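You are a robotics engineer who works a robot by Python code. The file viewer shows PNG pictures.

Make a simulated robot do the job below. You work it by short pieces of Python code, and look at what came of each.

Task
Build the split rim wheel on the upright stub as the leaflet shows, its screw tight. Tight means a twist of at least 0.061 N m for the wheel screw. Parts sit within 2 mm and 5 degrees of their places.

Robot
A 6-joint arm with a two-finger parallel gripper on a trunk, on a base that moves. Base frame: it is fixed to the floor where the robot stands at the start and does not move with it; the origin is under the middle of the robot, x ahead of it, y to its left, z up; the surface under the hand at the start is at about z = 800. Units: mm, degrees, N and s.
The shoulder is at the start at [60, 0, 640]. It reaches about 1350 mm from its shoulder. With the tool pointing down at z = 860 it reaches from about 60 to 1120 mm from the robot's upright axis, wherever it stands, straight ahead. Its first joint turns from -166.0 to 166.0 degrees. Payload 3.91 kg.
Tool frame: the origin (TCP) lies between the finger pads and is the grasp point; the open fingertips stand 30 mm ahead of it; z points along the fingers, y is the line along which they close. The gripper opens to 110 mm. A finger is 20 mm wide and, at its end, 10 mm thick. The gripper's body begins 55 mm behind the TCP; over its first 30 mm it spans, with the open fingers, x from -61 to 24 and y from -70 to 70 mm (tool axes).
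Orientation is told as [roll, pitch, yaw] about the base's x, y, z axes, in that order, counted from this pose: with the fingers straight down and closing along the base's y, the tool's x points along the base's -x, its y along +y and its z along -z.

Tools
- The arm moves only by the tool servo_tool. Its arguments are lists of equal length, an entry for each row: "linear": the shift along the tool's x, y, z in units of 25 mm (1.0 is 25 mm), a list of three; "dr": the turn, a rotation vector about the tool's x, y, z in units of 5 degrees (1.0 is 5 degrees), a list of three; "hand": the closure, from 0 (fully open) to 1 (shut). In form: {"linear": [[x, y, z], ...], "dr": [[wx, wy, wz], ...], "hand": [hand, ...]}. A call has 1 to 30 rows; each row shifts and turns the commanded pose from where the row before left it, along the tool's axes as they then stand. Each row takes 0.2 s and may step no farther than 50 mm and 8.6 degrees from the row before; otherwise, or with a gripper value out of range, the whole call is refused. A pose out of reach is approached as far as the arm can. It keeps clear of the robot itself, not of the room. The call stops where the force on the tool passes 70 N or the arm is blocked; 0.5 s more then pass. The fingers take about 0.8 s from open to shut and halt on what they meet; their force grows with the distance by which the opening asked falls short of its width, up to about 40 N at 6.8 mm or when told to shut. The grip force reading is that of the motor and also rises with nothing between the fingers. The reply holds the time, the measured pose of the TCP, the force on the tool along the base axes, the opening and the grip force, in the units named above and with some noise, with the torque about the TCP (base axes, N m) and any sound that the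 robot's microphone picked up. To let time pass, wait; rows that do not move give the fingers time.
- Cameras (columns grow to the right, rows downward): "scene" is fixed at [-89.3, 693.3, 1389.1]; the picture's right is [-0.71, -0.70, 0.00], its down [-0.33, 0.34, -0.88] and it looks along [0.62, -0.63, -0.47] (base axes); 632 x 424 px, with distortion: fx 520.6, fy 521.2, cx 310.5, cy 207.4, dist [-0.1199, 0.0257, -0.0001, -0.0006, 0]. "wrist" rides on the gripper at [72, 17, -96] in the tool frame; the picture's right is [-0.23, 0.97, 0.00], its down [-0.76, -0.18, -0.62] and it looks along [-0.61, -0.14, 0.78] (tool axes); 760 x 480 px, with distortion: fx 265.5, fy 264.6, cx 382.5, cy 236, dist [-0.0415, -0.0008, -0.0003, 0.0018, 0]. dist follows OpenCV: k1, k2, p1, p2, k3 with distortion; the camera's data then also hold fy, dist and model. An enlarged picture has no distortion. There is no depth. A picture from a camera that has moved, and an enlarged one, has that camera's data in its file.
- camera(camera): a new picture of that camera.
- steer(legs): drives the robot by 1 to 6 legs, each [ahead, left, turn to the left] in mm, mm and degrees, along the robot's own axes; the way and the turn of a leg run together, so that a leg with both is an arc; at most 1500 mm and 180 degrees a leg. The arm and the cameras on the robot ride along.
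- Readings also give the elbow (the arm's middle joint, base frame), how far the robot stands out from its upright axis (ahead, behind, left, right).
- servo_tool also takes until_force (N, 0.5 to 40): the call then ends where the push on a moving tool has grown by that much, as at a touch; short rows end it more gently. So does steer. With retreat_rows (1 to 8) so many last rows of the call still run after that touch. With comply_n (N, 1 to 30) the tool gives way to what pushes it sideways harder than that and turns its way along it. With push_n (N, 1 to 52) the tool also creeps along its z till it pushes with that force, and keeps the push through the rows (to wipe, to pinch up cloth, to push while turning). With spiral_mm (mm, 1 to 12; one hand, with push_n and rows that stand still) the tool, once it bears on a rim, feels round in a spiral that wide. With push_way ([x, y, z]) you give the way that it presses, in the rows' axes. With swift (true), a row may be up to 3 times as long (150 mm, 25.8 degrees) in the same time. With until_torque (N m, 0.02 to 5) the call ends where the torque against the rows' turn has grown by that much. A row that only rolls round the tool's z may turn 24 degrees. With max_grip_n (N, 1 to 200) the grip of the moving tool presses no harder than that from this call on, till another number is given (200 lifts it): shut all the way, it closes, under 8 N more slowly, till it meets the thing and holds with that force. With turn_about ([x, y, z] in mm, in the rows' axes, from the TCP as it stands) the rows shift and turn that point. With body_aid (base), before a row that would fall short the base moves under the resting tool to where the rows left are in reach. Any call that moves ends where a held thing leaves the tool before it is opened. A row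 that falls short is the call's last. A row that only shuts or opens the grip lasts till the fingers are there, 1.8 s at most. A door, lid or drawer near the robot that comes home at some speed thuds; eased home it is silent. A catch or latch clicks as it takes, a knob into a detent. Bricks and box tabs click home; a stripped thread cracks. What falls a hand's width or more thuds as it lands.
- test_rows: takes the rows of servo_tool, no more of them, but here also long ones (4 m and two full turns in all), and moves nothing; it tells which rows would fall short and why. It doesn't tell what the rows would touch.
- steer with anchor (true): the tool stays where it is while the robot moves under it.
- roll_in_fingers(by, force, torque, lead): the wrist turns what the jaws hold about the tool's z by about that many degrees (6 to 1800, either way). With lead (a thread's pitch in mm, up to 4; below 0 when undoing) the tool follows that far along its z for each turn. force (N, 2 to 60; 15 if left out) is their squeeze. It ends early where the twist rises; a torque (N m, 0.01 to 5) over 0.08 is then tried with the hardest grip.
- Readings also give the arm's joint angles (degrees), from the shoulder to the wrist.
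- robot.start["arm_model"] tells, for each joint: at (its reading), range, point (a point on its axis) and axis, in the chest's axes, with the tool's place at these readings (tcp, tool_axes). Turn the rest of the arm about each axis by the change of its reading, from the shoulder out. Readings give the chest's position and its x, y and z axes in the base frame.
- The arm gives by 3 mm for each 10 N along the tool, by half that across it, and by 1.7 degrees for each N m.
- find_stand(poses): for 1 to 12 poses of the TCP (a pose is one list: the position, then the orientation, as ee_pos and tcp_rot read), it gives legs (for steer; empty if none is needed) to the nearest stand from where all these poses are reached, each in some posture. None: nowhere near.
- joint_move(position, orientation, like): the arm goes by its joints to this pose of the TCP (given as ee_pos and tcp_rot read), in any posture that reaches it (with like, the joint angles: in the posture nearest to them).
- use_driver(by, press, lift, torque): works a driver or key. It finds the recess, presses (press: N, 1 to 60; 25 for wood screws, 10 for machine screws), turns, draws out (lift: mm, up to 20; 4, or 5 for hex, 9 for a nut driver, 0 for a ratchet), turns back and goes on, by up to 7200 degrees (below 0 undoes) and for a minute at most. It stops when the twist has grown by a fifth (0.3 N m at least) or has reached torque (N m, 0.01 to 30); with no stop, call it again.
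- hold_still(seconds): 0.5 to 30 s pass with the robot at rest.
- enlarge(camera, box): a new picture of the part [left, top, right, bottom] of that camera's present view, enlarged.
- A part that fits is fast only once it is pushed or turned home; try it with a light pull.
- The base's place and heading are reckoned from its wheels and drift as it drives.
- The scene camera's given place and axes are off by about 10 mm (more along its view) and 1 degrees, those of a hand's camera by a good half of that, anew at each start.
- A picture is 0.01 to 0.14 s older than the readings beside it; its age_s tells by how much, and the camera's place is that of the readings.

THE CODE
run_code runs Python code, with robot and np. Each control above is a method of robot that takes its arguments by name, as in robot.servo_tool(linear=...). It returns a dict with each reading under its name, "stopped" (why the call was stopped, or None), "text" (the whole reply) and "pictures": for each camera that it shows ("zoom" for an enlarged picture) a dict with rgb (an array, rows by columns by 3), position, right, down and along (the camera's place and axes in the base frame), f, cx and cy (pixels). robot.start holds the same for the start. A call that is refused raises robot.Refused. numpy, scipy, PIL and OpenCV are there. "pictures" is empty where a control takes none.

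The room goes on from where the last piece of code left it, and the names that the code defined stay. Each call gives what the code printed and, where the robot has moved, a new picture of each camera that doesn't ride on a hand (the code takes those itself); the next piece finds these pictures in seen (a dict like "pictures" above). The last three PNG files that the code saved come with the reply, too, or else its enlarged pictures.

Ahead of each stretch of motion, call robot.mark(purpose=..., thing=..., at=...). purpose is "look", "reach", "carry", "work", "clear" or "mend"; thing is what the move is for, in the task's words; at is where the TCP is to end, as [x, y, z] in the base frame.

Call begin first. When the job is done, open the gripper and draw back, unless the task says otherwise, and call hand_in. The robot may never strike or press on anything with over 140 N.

Request:
begin()

```text
The code runs in /workdir/runs/start0.
t: 0.0
ee_pos: [567.4, 165.9, 1076.8]
tcp_rot: [0.0, 0.1, 0.0]
contact_force: [0.6, 0.5, 1.5]
torque: [0.01, 0.0, -0.04]
grip_width: 110.2
grasp_force: 0.0
joint angles: [-18.2, -6.0, 0.0, 95.7, 0.0, 90.2, 18.2]
elbow: [46.7, -4.4, 1234.5]
robot x, y, heading: [1.4, 1.6, 0.1]
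stands out: [683.0, 305.0, 305.0, 305.0]
chest position: [61.6, 0.2, 639.0]
chest axes: [[1.0, 0.0, -0.0024], [0.0, 1.0, -0.0005], [0.0024, 0.0005, 1.0]]
at 0 s; pictures: scene
```

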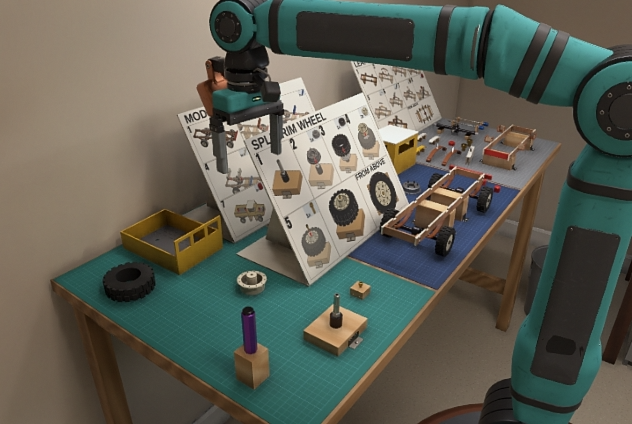

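```python
from PIL import Image
import json
def save(p,name): Image.fromarray(np.asarray(p['rgb']).astype(np.uint8)).save(name)
print({k:(v if k!='pictures' else list(v)) for k,v in robot.start.items()})
r=robot.enlarge(camera='scene',box=[240,90,420,290]); save(r['pictures']['zoom'],'a.png'); print(r['text'], r['pictures']['zoom']['rgb'].shape)
r=robot.enlarge(camera='scene',box=[200,250,400,400]); save(r['pictures']['zoom'],'b.png')
r=robot.camera(camera='wrist'); save(r['pictures']['wrist'],'c.png'); print({k:v for k,v in r['pictures']['wrist'].items() if k!='rgb'})
```

```text
{'stopped': None, 'text': 't: 0.0\nee_pos: [567.4, 165.9, 1076.8]\ntcp_rot: [0.0, 0.1, 0.0]\ncontact_force: [0.6, 0.5, 1.5]\ntorque: [0.01, 0.0, -0.04]\ngrip_width: 110.2\ngrasp_force: 0.0\njoint angles: [-18.2, -6.0, 0.0, 95.7, 0.0, 90.2, 18.2]\nelbow: [46.7, -4.4, 1234.5]\nrobot x, y, heading: [1.4, 1.6, 0.1]\nstands out: [683.0, 305.0, 305.0, 305.0]\nchest position: [61.6, 0.2, 639.0]\nchest axes: [[1.0, 0.0, -0.0024], [0.0, 1.0, -0.0005], [0.0024, 0.0005, 1.0]]', 't': 0.0, 'ee_pos': [567.4, 165.9, 1076.8], 'tcp_rot': [0.0, 0.1, 0.0], 'contact_force': [0.6, 0.5, 1.5], 'torque': [0.01, 0.0, -0.04], 'grip_width': 110.2, 'grasp_force': 0.0, 'joint angles': [-18.2, -6.0, 0.0, 95.7, 0.0, 90.2, 18.2], 'elbow': [46.7, -4.4, 1234.5], 'robot x, y, heading': [1.4, 1.6, 0.1], 'stands out': [683.0, 305.0, 305.0, 305.0], 'chest position': [61.6, 0.2, 639.0], 'chest axes': [[1.0, 0.0, -0.0024], [0.0, 1.0, -0.0005], [0.0024, 0.0005, 1.0]], 'pictures': ['scene', 'wrist'], 'arm_model': {'at': [-18.19, -5.98, 0.0, 95.7, -0.03, 90.19, 18.2], 'range': [[-164.0, 164.0], [-84.0, 118.0], [0.0, 0.0], [2.0, 147.0], [-164.0, 164.0], [-115.0, 115.0], [-172.0, 172.0]], 'point': [[-1.2, -0.2, -149.3], [-1.6, -0.3, 0.7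], [-19.6, -6.2, 177.5], [-18.0, -5.5, 595.0], [148.1, 49.1, 642.5], [501.6, 165.2, 645.3], [501.8, 165.3, 575.3]], 'axis': [[0.0024, 0.0005, -1.0], [-0.3122, 0.95, -0.0003], [0.0, 0.0, 0.0], [-0.3122, 0.95, -0.0003], [0.95, 0.3122, 0.0073], [-0.3122, 0.95, -0.0008], [0.0041, 0.0004, -1.0]], 'slides': [False, False, False, False, False, False, False], 'tcp': [502.4, 165.3, 440.3], 'tool_axes': [[-1.0, 0.0001, -0.0041], [0.0, 1.0, 0.0004], [0.0041, 0.0004, -1.0]]}}
2.09 times; it has an f, cx and cy of its own (421, 632, 3)
{'position': array([ 494.9,  184.6, 1172.8]), 'right': array([2.260e-01, 9.741e-01, 1.000e-04]), 'down': array([ 0.7621, -0.1768,  0.6228]), 'along': array([ 0.6068, -0.1406, -0.7824]), 'f': 265.5, 'cx': 382.5, 'cy': 236.0, 'fy': 264.6, 'dist': array([-0.0415, -0.0008, -0.0003,  0.0018,  0.    ]), 'model': 'radial', 'age_s': 0.048}
at 0 s; pictures: a.png, b.png, c.png
```

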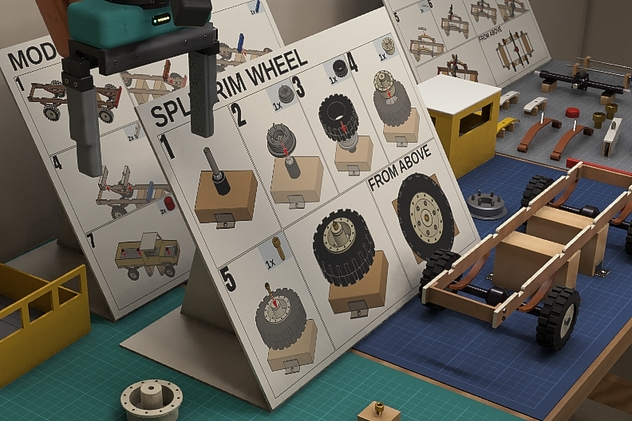

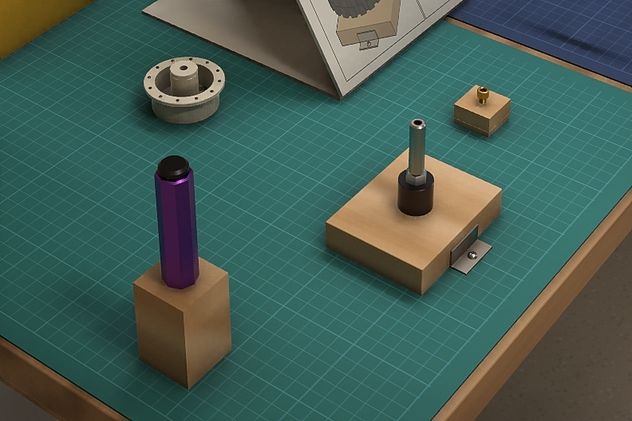

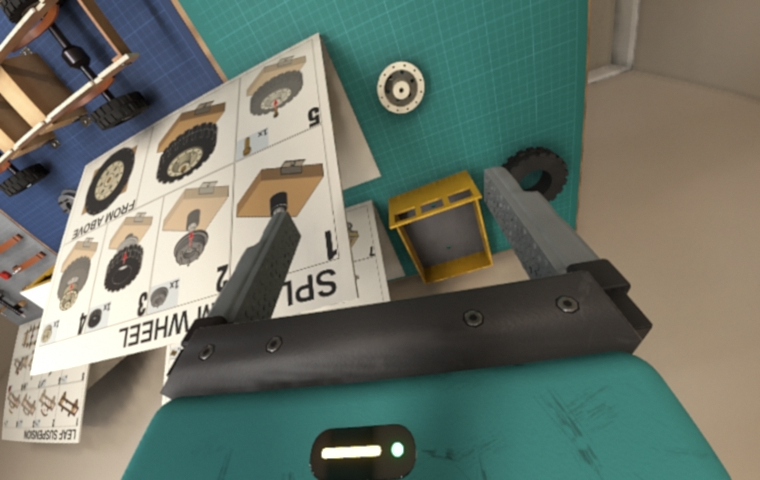

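```python
def zoom(cam,box,name,scale=1):
    r=robot.enlarge(camera=cam,box=box); p=r['pictures']['zoom']
    im=Image.fromarray(np.asarray(p['rgb']).astype(np.uint8))
    if scale!=1: im=im.resize((int(im.width*scale),int(im.height*scale)),Image.LANCZOS)
    im.save(name); return p
zoom('scene',[280,115,360,195],'a.png',2)
zoom('scene',[330,95,400,165],'b.png',2)
zoom('scene',[275,190,370,285],'c.png',2)
```

```text
at 0 s; pictures: a.png, b.png, c.png
```

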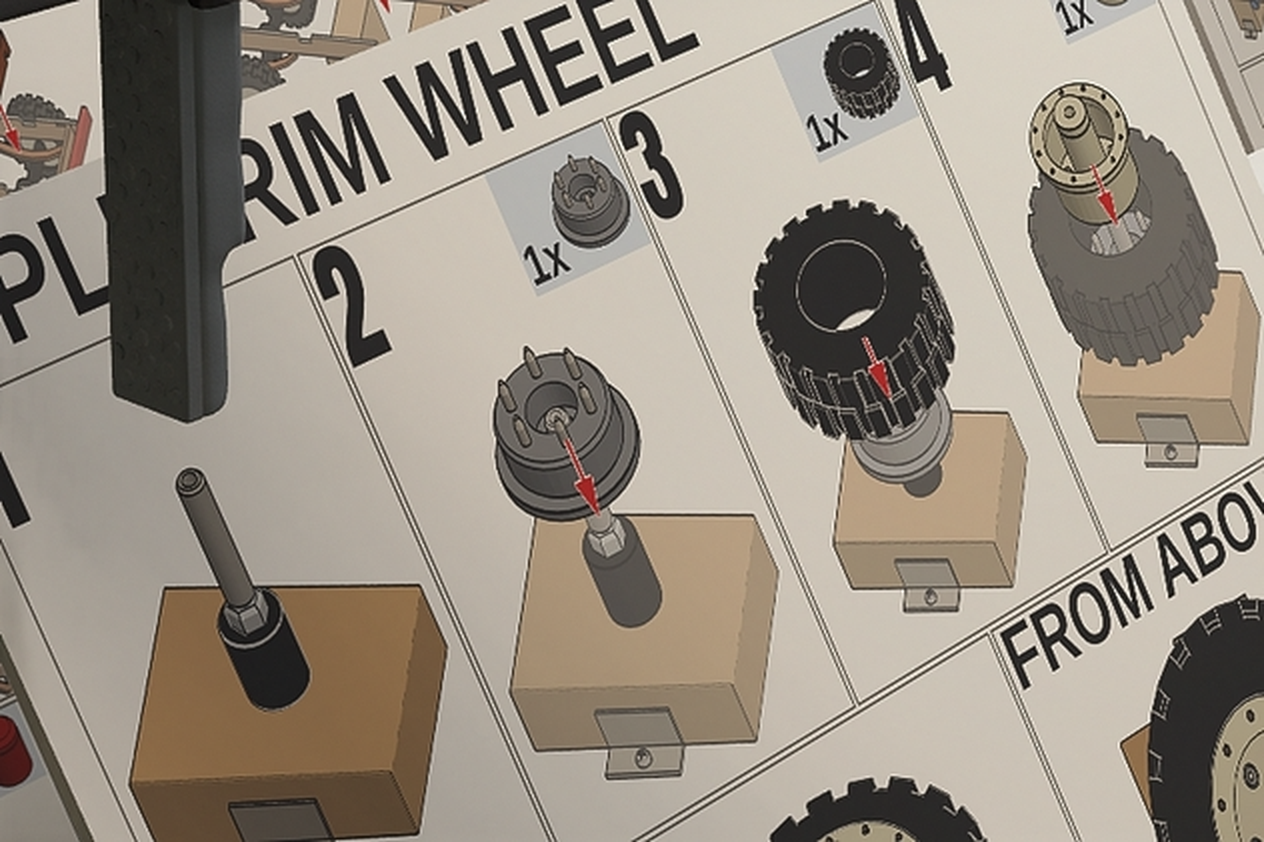

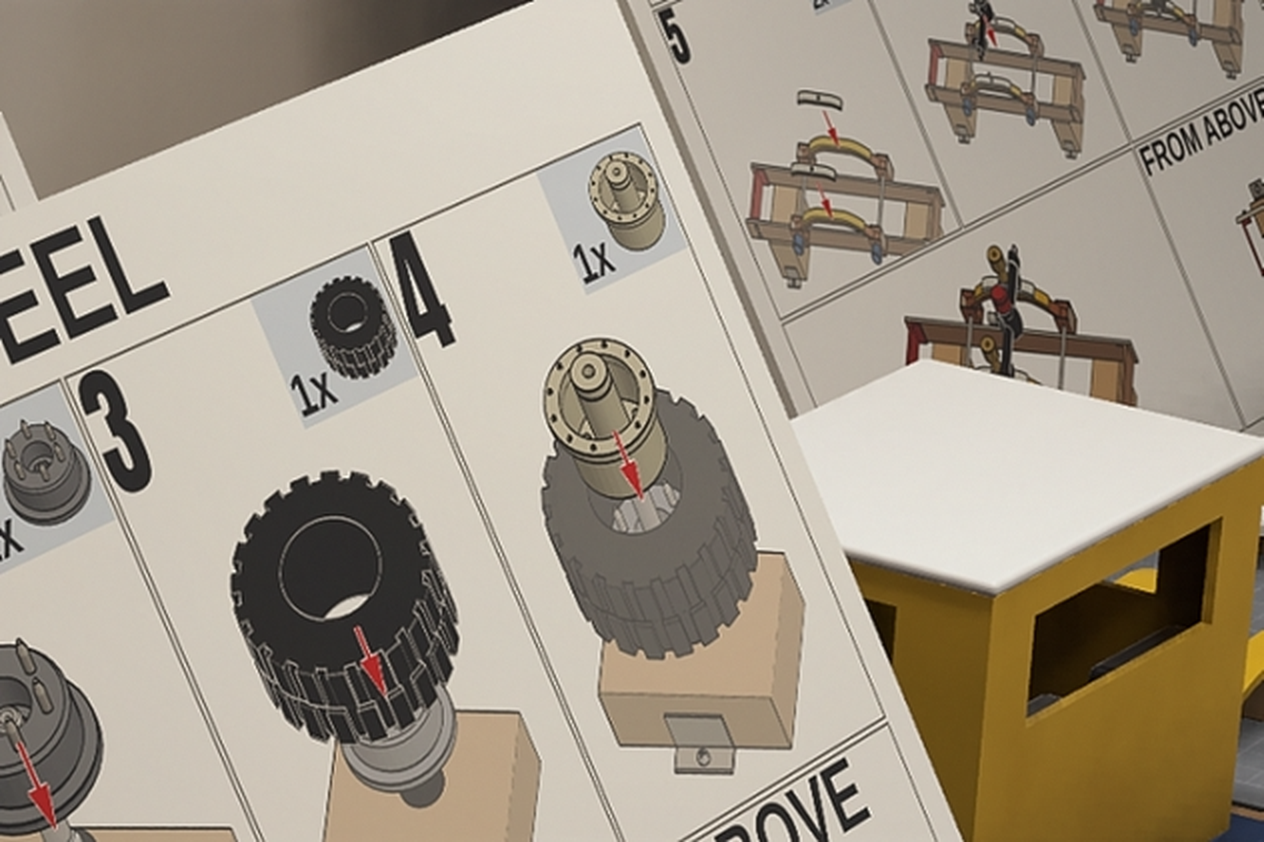

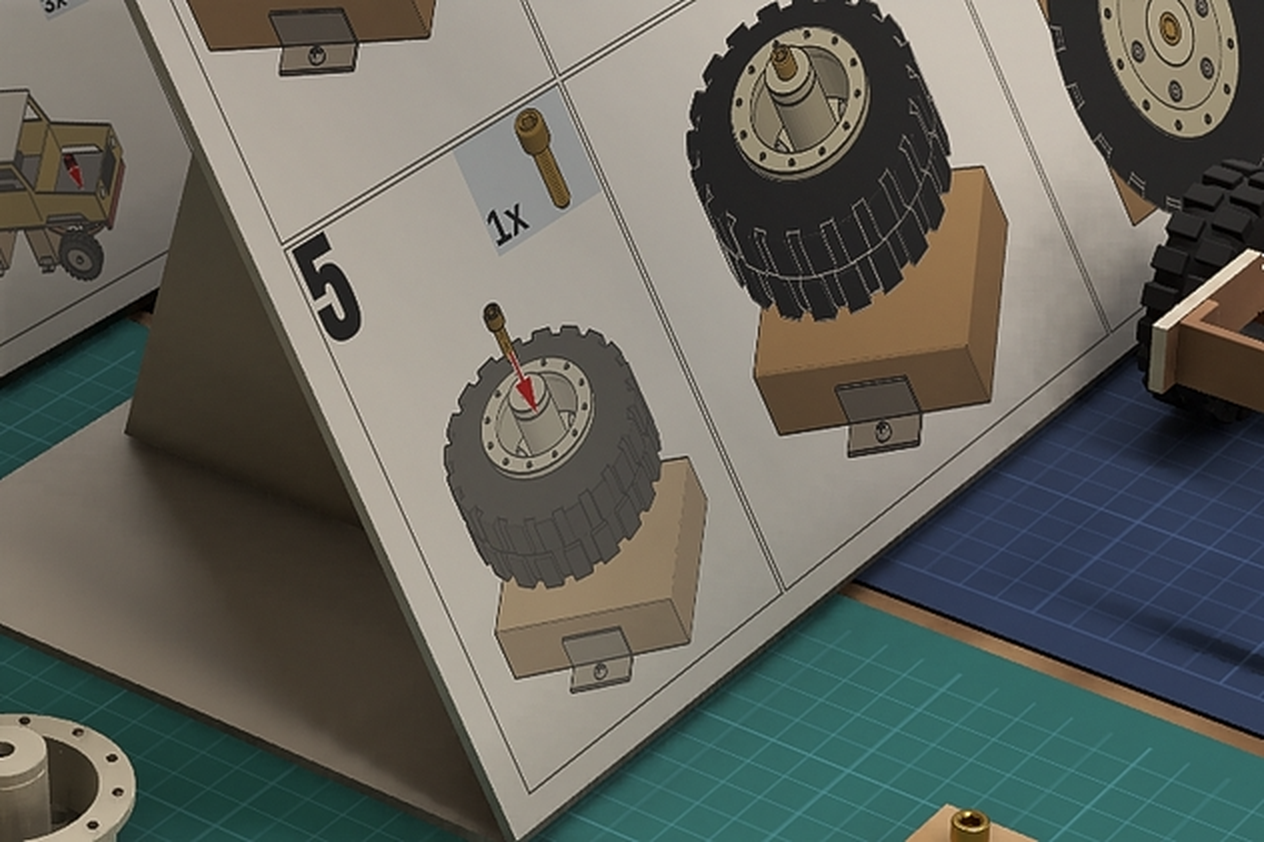

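```python
zoom('scene',[355,160,425,225],'a.png',2)
zoom('scene',[395,170,430,200],'b.png',2)
zoom('wrist',[30,130,200,260],'c.png',2)
```

```text
at 0 s; pictures: a.png, b.png, c.png
```

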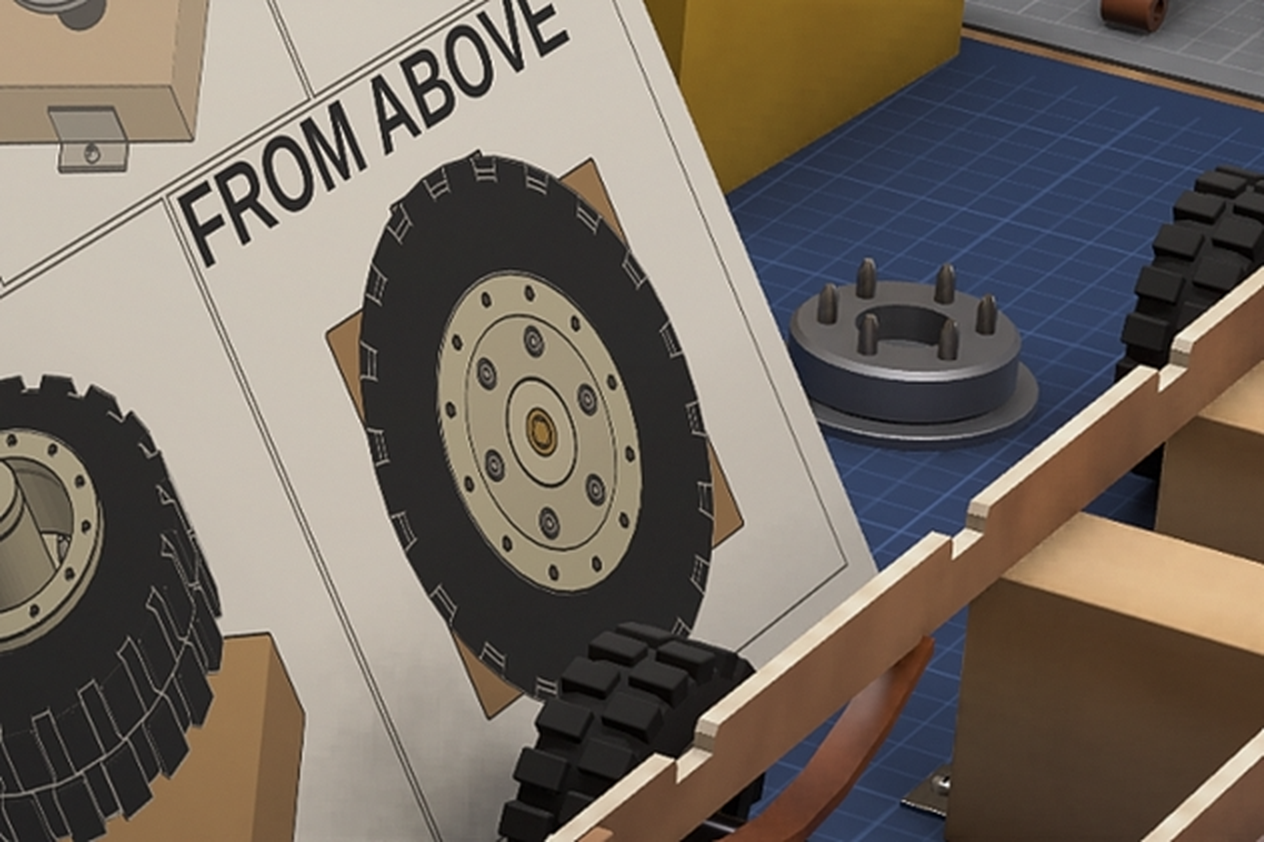

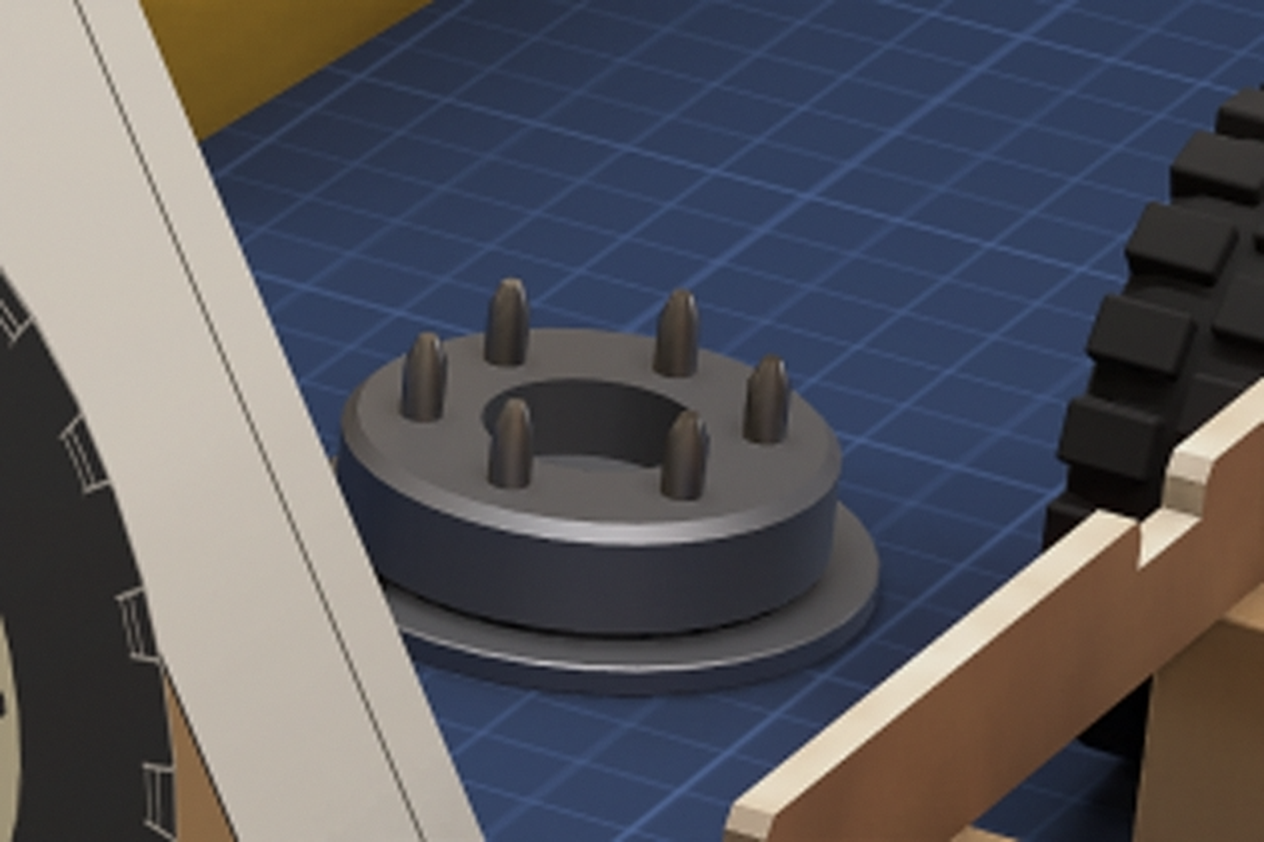

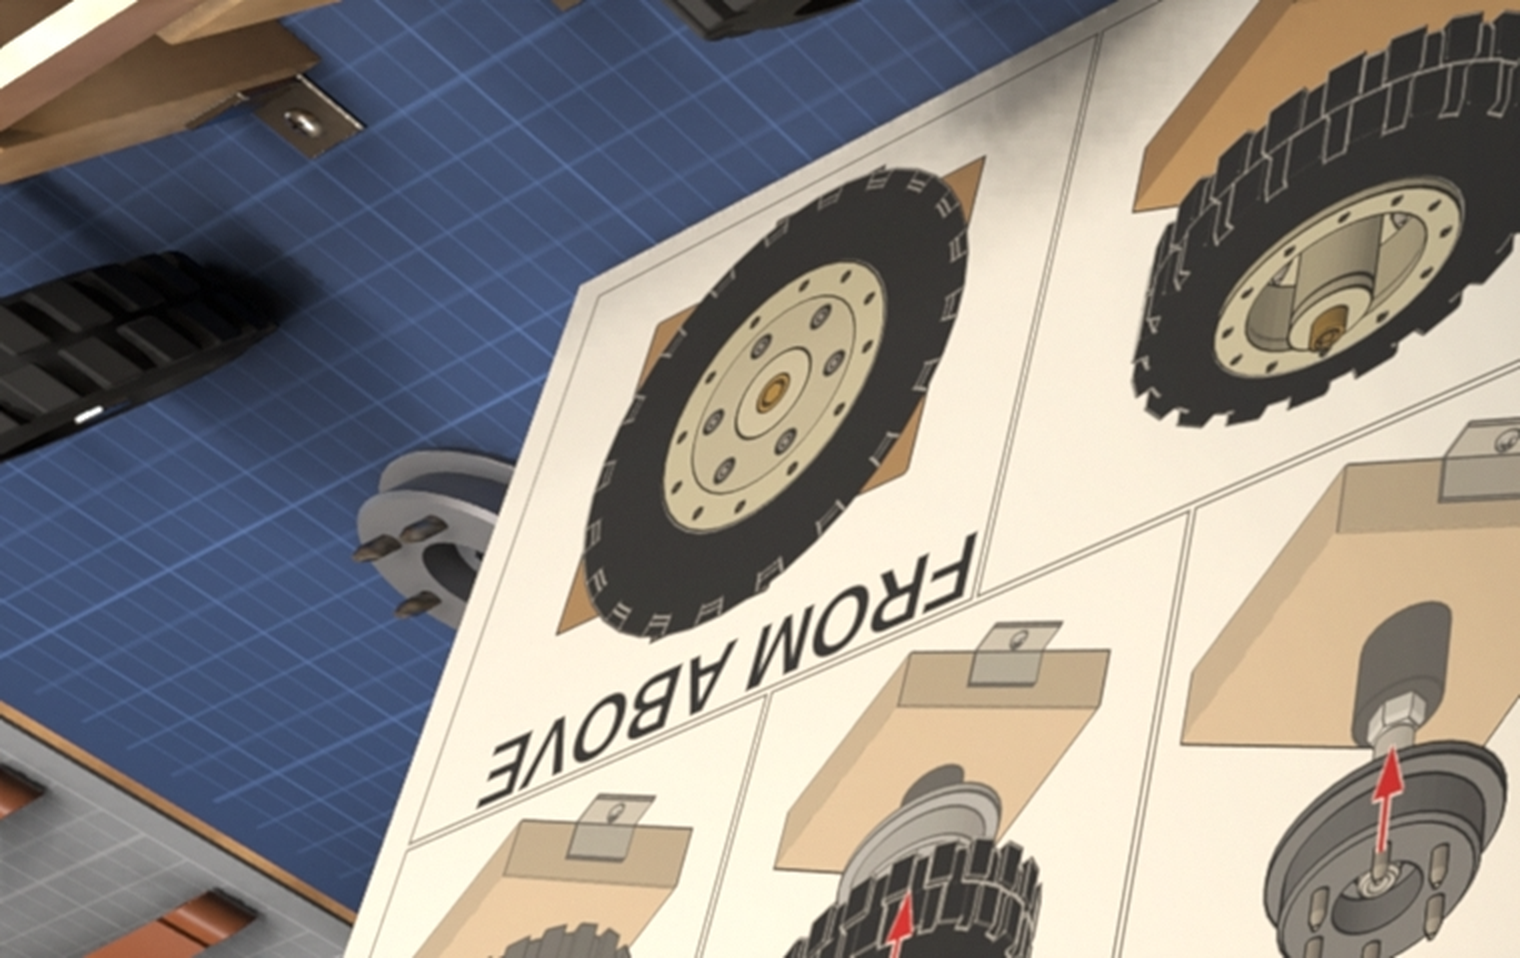

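```python
zoom('scene',[310,275,380,335],'a.png',2)
zoom('scene',[228,262,278,302],'b.png',2)
zoom('wrist',[365,55,437,120],'c.png',2)
```

```text
at 0 s; pictures: a.png, b.png, c.png
```

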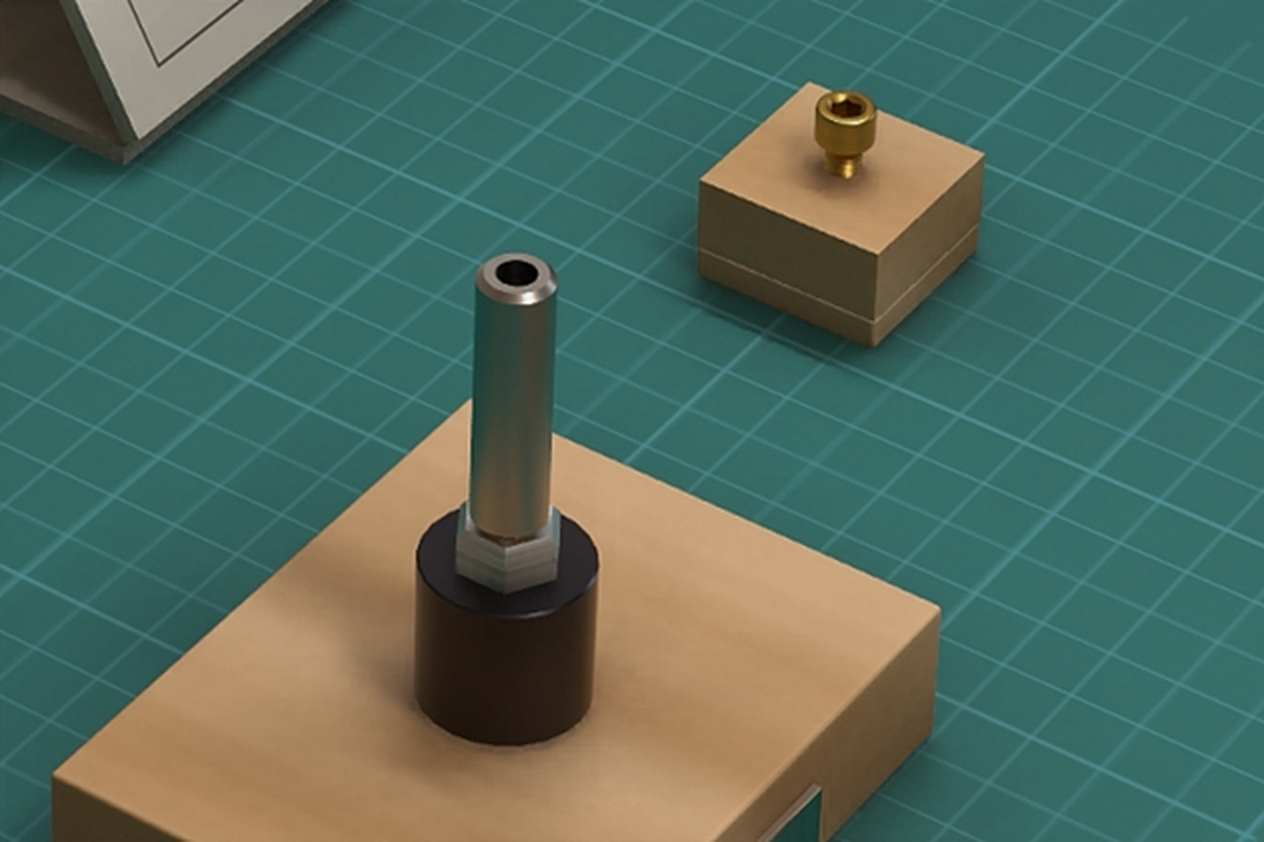

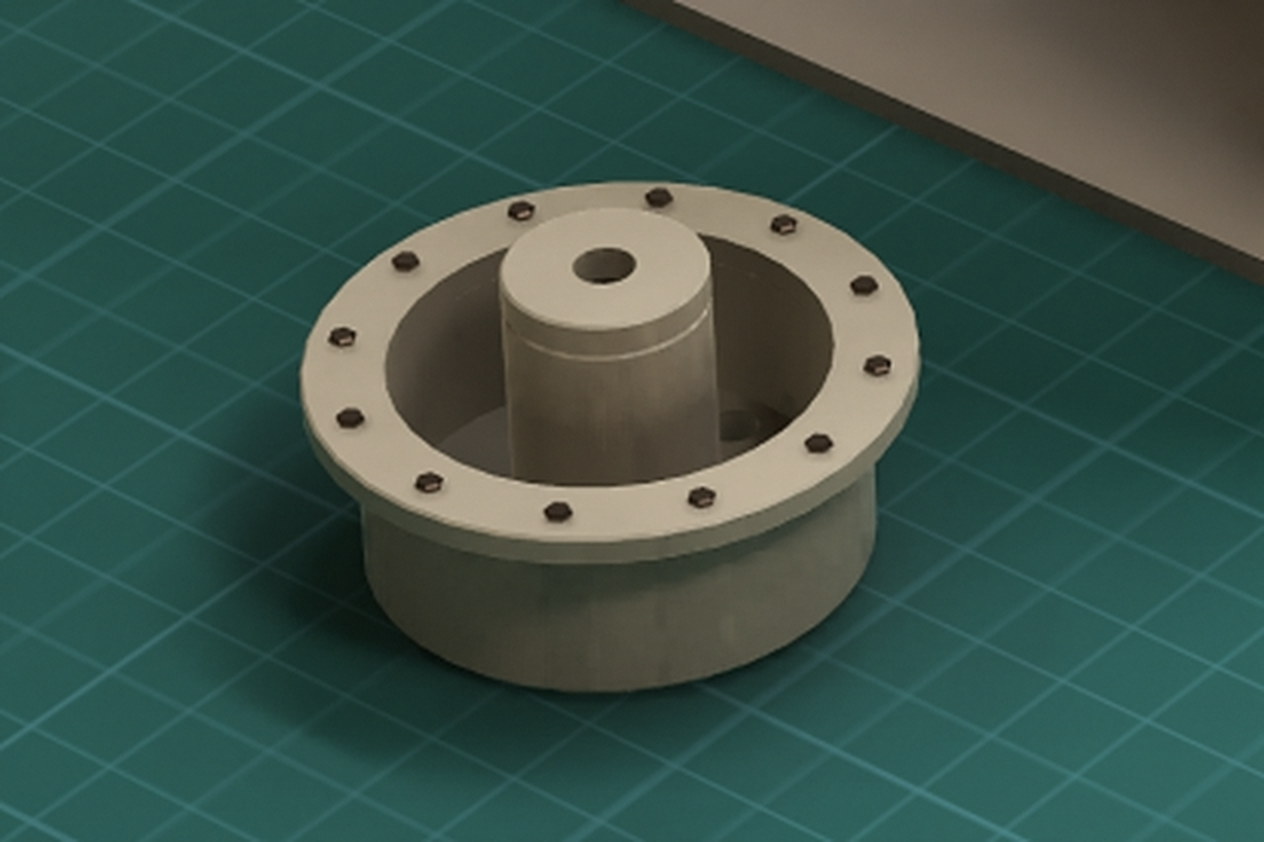

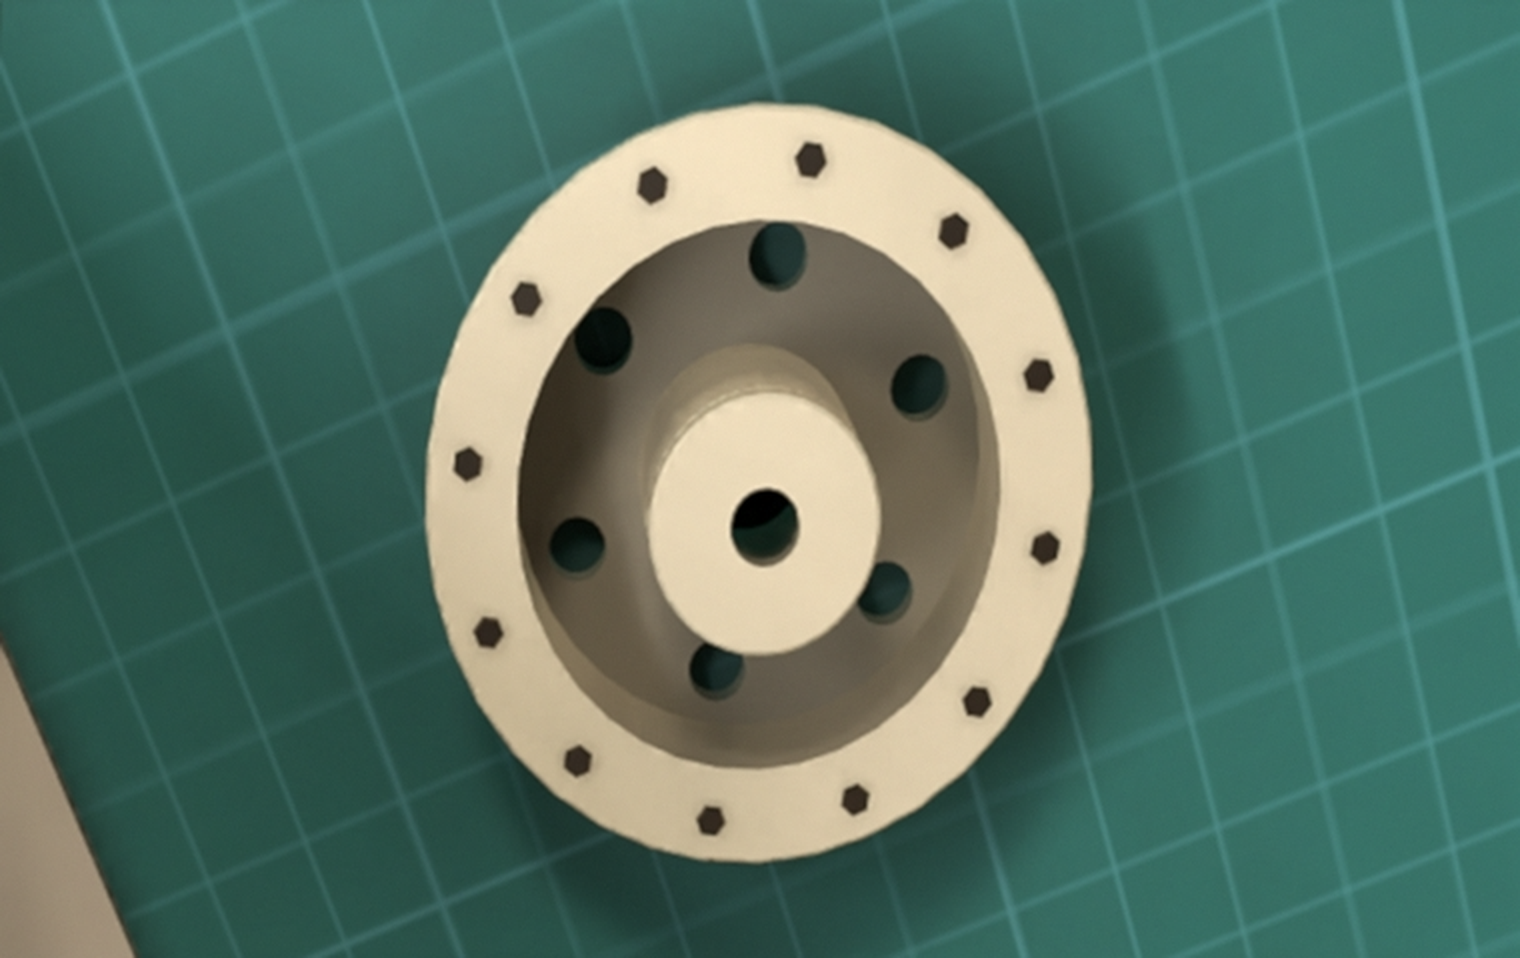

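```python
import cv2
from scipy.spatial.transform import Rotation as Rot
from scipy.optimize import least_squares
np.set_printoptions(precision=2,suppress=True,linewidth=150)
def Kd(p):
    K=np.array([[p['f'],0,p['cx']],[0,p.get('fy',p['f']),p['cy']],[0,0,1.]])
    d=np.array(p['dist'],float) if p.get('dist') is not None else np.zeros(5)
    return K,d
def Rc(p):
    M=np.array([p['right'],p['down'],p['along']],float).T
    u,s,vt=np.linalg.svd(M); return u@vt
def ray(p,uv):
    K,d=Kd(p); n=cv2.undistortPoints(np.array([[uv]],float),K,d)[0,0]
    v=Rc(p)@np.array([n[0],n[1],1.]); return np.array(p['position'],float),v/np.linalg.norm(v)
def onz(p,uv,z):
    o,v=ray(p,uv); return o+v*(z-o[2])/v[2]
def proj(p,X):
    K,d=Kd(p); X=np.atleast_2d(np.array(X,float)); c=(X-np.array(p['position']))@Rc(p)
    return cv2.projectPoints(c,np.zeros(3),np.zeros(3),K,d)[0][:,0]
def tri(rs):
    A=sum(np.eye(3)-np.outer(v,v) for o,v in rs); b=sum((np.eye(3)-np.outer(v,v))@o for o,v in rs)
    X=np.linalg.solve(A,b); return X,[np.linalg.norm(np.cross(X-o,v)) for o,v in rs]
S0=robot.start['pictures']['scene']; W0=robot.start['pictures']['wrist']
print({k:v for k,v in S0.items() if k!='rgb'})
zs=zoom('scene',[228,262,278,302],'b.png',2); zw=zoom('wrist',[365,55,437,120],'c.png',2)
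print({k:v for k,v in zs.items() if k!='rgb'}); print({k:v for k,v in zw.items() if k!='rgb'})
h=lambda u,v:((u+.5)/2-.5,(v+.5)/2-.5)
print(tri([ray(zs,h(604,265)),ray(zw,h(765,527))]))
for n,uv,z in [('tyre',(129,277),825),('inner',(411,185),815),('stubbase',(336,323),822),('screw',(361,286),818),('driver',(251,350),850),('leaf corner',(309,286),800),('leaf c2',(411,207),800),('table c',(51,279),800),('table e',(330,418),800),('table e2',(560,143),800)]:
    print(n,onz(S0,uv,z))
print('leaf top L',tri([ray(S0,(245,141)),ray(W0,(357,305))]))
print('leaf top R',tri([ray(S0,(364,93)),ray(W0,(31,374))]))
print('leaf bot L',tri([ray(S0,(309,285)),ray(W0,(319,34))]))
print('leaf bot R',tri([ray(S0,(411,206)),ray(W0,(86,165))]))
zoom('scene',[90,245,170,315],'a.png',2)
zoom('scene',[215,295,290,395],'b.png',2)
zoom('scene',[360,100,560,270],'c.png',2)
```

```text
{'position': array([ -89.3,  693.3, 1389.1]), 'right': array([-0.71, -0.7 ,  0.  ]), 'down': array([-0.33,  0.34, -0.88]), 'along': array([ 0.62, -0.63, -0.47]), 'f': 520.6, 'cx': 310.5, 'cy': 207.4, 'fy': 521.2, 'dist': array([-0.12,  0.03, -0.  , -0.  ,  0.  ]), 'model': 'radial', 'age_s': 0.029}
{'position': array([ -89.3,  693.3, 1389.1]), 'right': array([-0.71, -0.7 ,  0.  ]), 'down': array([-0.33,  0.34, -0.88]), 'along': array([ 0.62, -0.63, -0.47]), 'f': 5413.1, 'cx': 917.2, 'cy': -568.3, 'age_s': 0.029}
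{'position': array([ 494.9,  184.6, 1172.8]), 'right': array([0.23, 0.97, 0.  ]), 'down': array([ 0.76, -0.18,  0.62]), 'along': array([ 0.61, -0.14, -0.78]), 'f': 1865.5, 'cx': 248.8, 'cy': 1302.7, 'age_s': 0.048}
(array([560.37, 194.61, 805.61]), [np.float64(1.438565920389166), np.float64(1.4385659203891892)])
tyre [694.43 379.24 825.  ]
inner [ 561.98 -327.98  815.  ]
stubbase [341.08 198.86 822.  ]
screw [379.56  89.1  818.  ]
driver [367.7  354.48 850.  ]
leaf corner [463.64 138.17 800.  ]
leaf c2 [ 508.8  -254.29  800.  ]
table c [831.71 480.93 800.  ]
table e [230.05 332.07 800.  ]
table e2 [ 414.37 -958.    800.  ]
leaf top L (array([ 661.35,  120.26, 1033.66]), [np.float64(6.8807347632350915), np.float64(6.880734763235057)])
leaf top R (array([ 679.13, -263.24, 1053.96]), [np.float64(11.567943514439216), np.float64(11.567943514439435)])
leaf bot L (array([482.64, 113.14, 780.15]), [np.float64(4.302674413510093), np.float64(4.3026744135100365)])
leaf bot R (array([ 543.93, -319.74,  774.76]), [np.float64(11.061136642938516), np.float64(11.061136642938616)])
at 0 s; pictures: a.png, b.png, c.png
```

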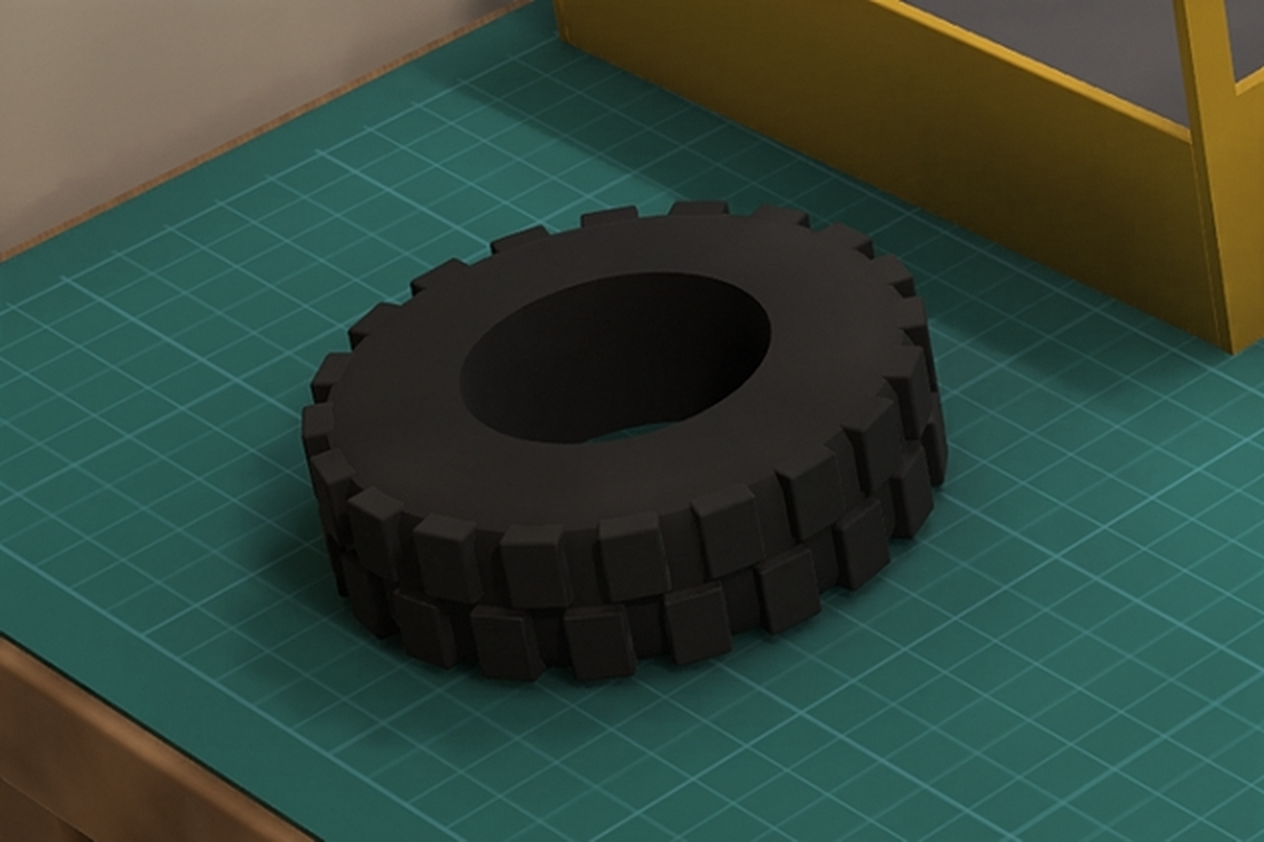

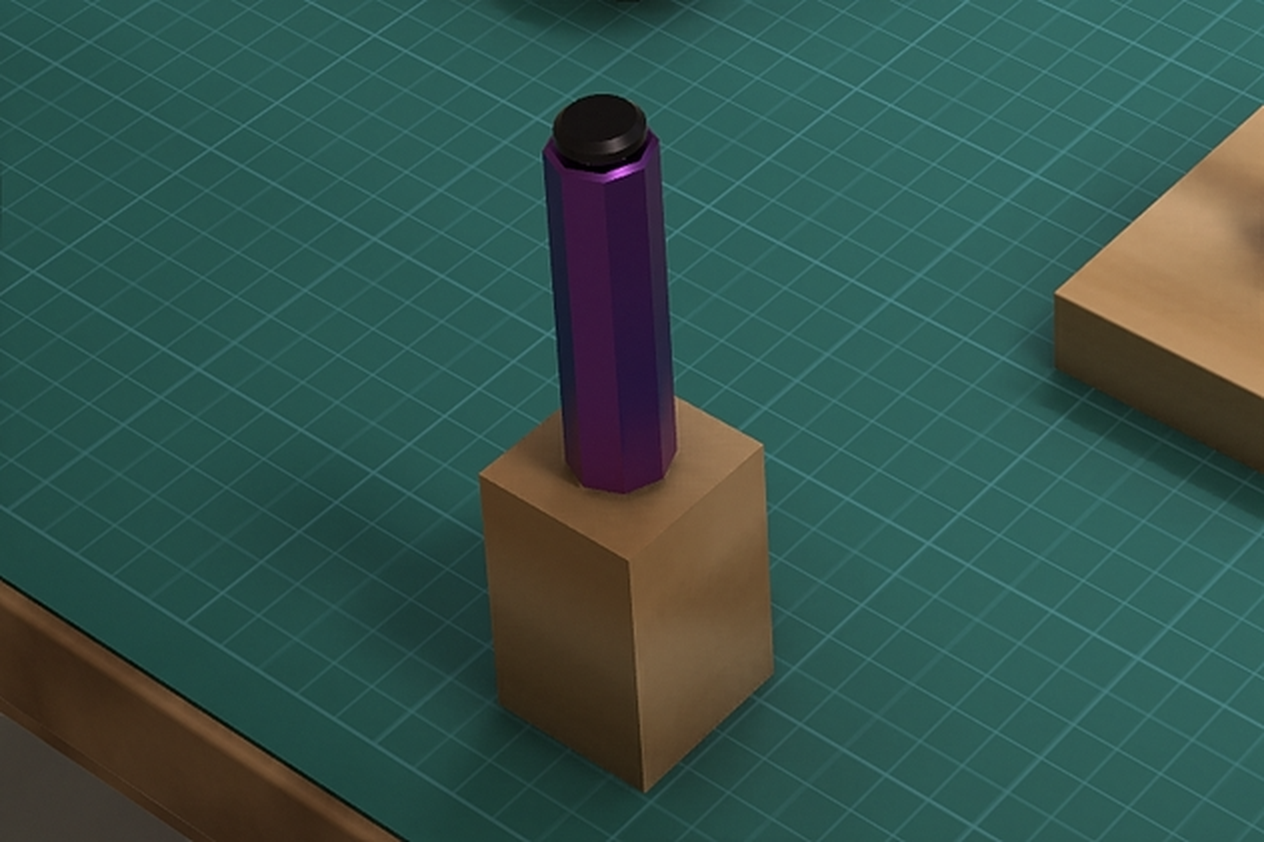

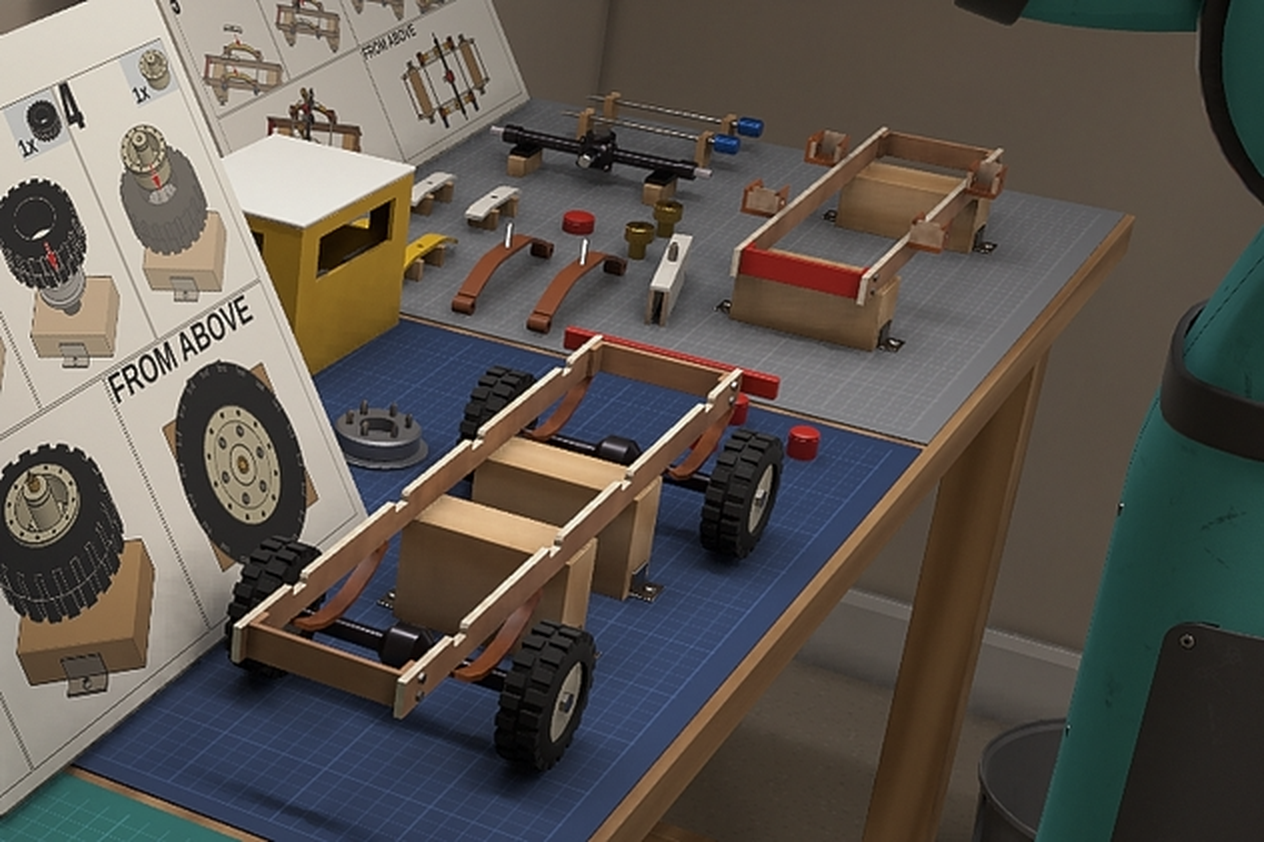

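```python
import time,pickle
np.set_printoptions(precision=4,suppress=True,linewidth=150)
print(S0['right'],S0['down'],S0['along'],S0['dist'])
def mosaic(cam,box,mag):
    W,H=(632,424) if cam=='scene' else (760,480)
    tw,th=W/mag,H/mag
    nx=max(1,int(np.ceil((box[2]-box[0]-tw)/(tw*0.92)))+1); ny=max(1,int(np.ceil((box[3]-box[1]-th)/(th*0.92)))+1)
    tiles=[]
    for y in np.linspace(box[1],max(box[1],box[3]-th),ny):
        for x in np.linspace(box[0],max(box[0],box[2]-tw),nx):
            tiles.append(robot.enlarge(camera=cam,box=[int(x),int(y),min(W,int(x+tw)),min(H,int(y+th))])['pictures']['zoom'])
    f=(520.6 if cam=='scene' else 265.5)*mag
    x0=min(-t['cx']/t['f'] for t in tiles); x1=max((t['rgb'].shape[1]-t['cx'])/t['f'] for t in tiles)
    y0=min(-t['cy']/t['f'] for t in tiles); y1=max((t['rgb'].shape[0]-t['cy'])/t['f'] for t in tiles)
    w,hh=int((x1-x0)*f),int((y1-y0)*f); cx,cy=-x0*f,-y0*f
    acc=np.zeros((hh,w,3),np.float32); wt=np.zeros((hh,w),np.float32)
    for t in tiles:
        s=f/t['f']; M=np.array([[s,0,cx-s*t['cx']],[0,s,cy-s*t['cy']]])
        im=np.asarray(t['rgb'],np.float32); m=np.zeros(im.shape[:2],np.float32); m[2:-2,2:-2]=1
        m=cv2.distanceTransform(m.astype(np.uint8),cv2.DIST_L2,3)
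        mm=cv2.warpAffine(m,M,(w,hh)); acc+=cv2.warpAffine(im,M,(w,hh),flags=cv2.INTER_CUBIC,borderMode=cv2.BORDER_REPLICATE)*mm[...,None]; wt+=mm
    p={k:tiles[0][k] for k in ('position','right','down','along')}
    for k in p: p[k]=np.mean([t[k] for t in tiles],0)
    p.update(f=f,cx=cx,cy=cy,rgb=np.clip(acc/np.maximum(wt,1e-6)[...,None],0,255).astype(np.uint8))
    return p
t=time.time()
SM=mosaic('scene',[40,80,520,424],4); print(SM['rgb'].shape,time.time()-t)
WM0=mosaic('wrist',[0,0,620,300],4); print(WM0['rgb'].shape,time.time()-t)
def rect(p,x0,x1,y0,y1,z,res=0.5):
    # picture: up = +x, left = +y
    xs=np.arange(x1,x0,-res); ys=np.arange(y1,y0,-res)
    Y,X=np.meshgrid(ys,xs); P=np.stack([X,Y,np.full_like(X,z)],-1).reshape(-1,3)
    c=(P-p['position'])@Rc(p)
    if p.get('dist') is not None: uv=proj(p,P)
    else: uv=c[:,:2]/c[:,2:]*p['f']+[p['cx'],p['cy']]
    uv[c[:,2]<=0]=-10
    uv=uv.reshape(X.shape+(2,)).astype(np.float32)
    return cv2.remap(np.asarray(p['rgb'],np.uint8),uv[...,0],uv[...,1],cv2.INTER_CUBIC)
Image.fromarray(rect(SM,200,900,-100,500,800,0.6)).save('a.png')
Image.fromarray(rect(WM0,200,900,-100,500,800,0.6)).save('b.png')
save(SM,'c.png')
```

```text
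[-0.711  -0.7032  0.    ] [-0.3338  0.3375 -0.8802] [ 0.6189 -0.6258 -0.4747] [-0.1199  0.0257 -0.0001 -0.0006  0.    ]
(1444, 2031, 3) 10.978608846664429
(1549, 3030, 3) 21.850853443145752
at 0 s; pictures: a.png, b.png
```

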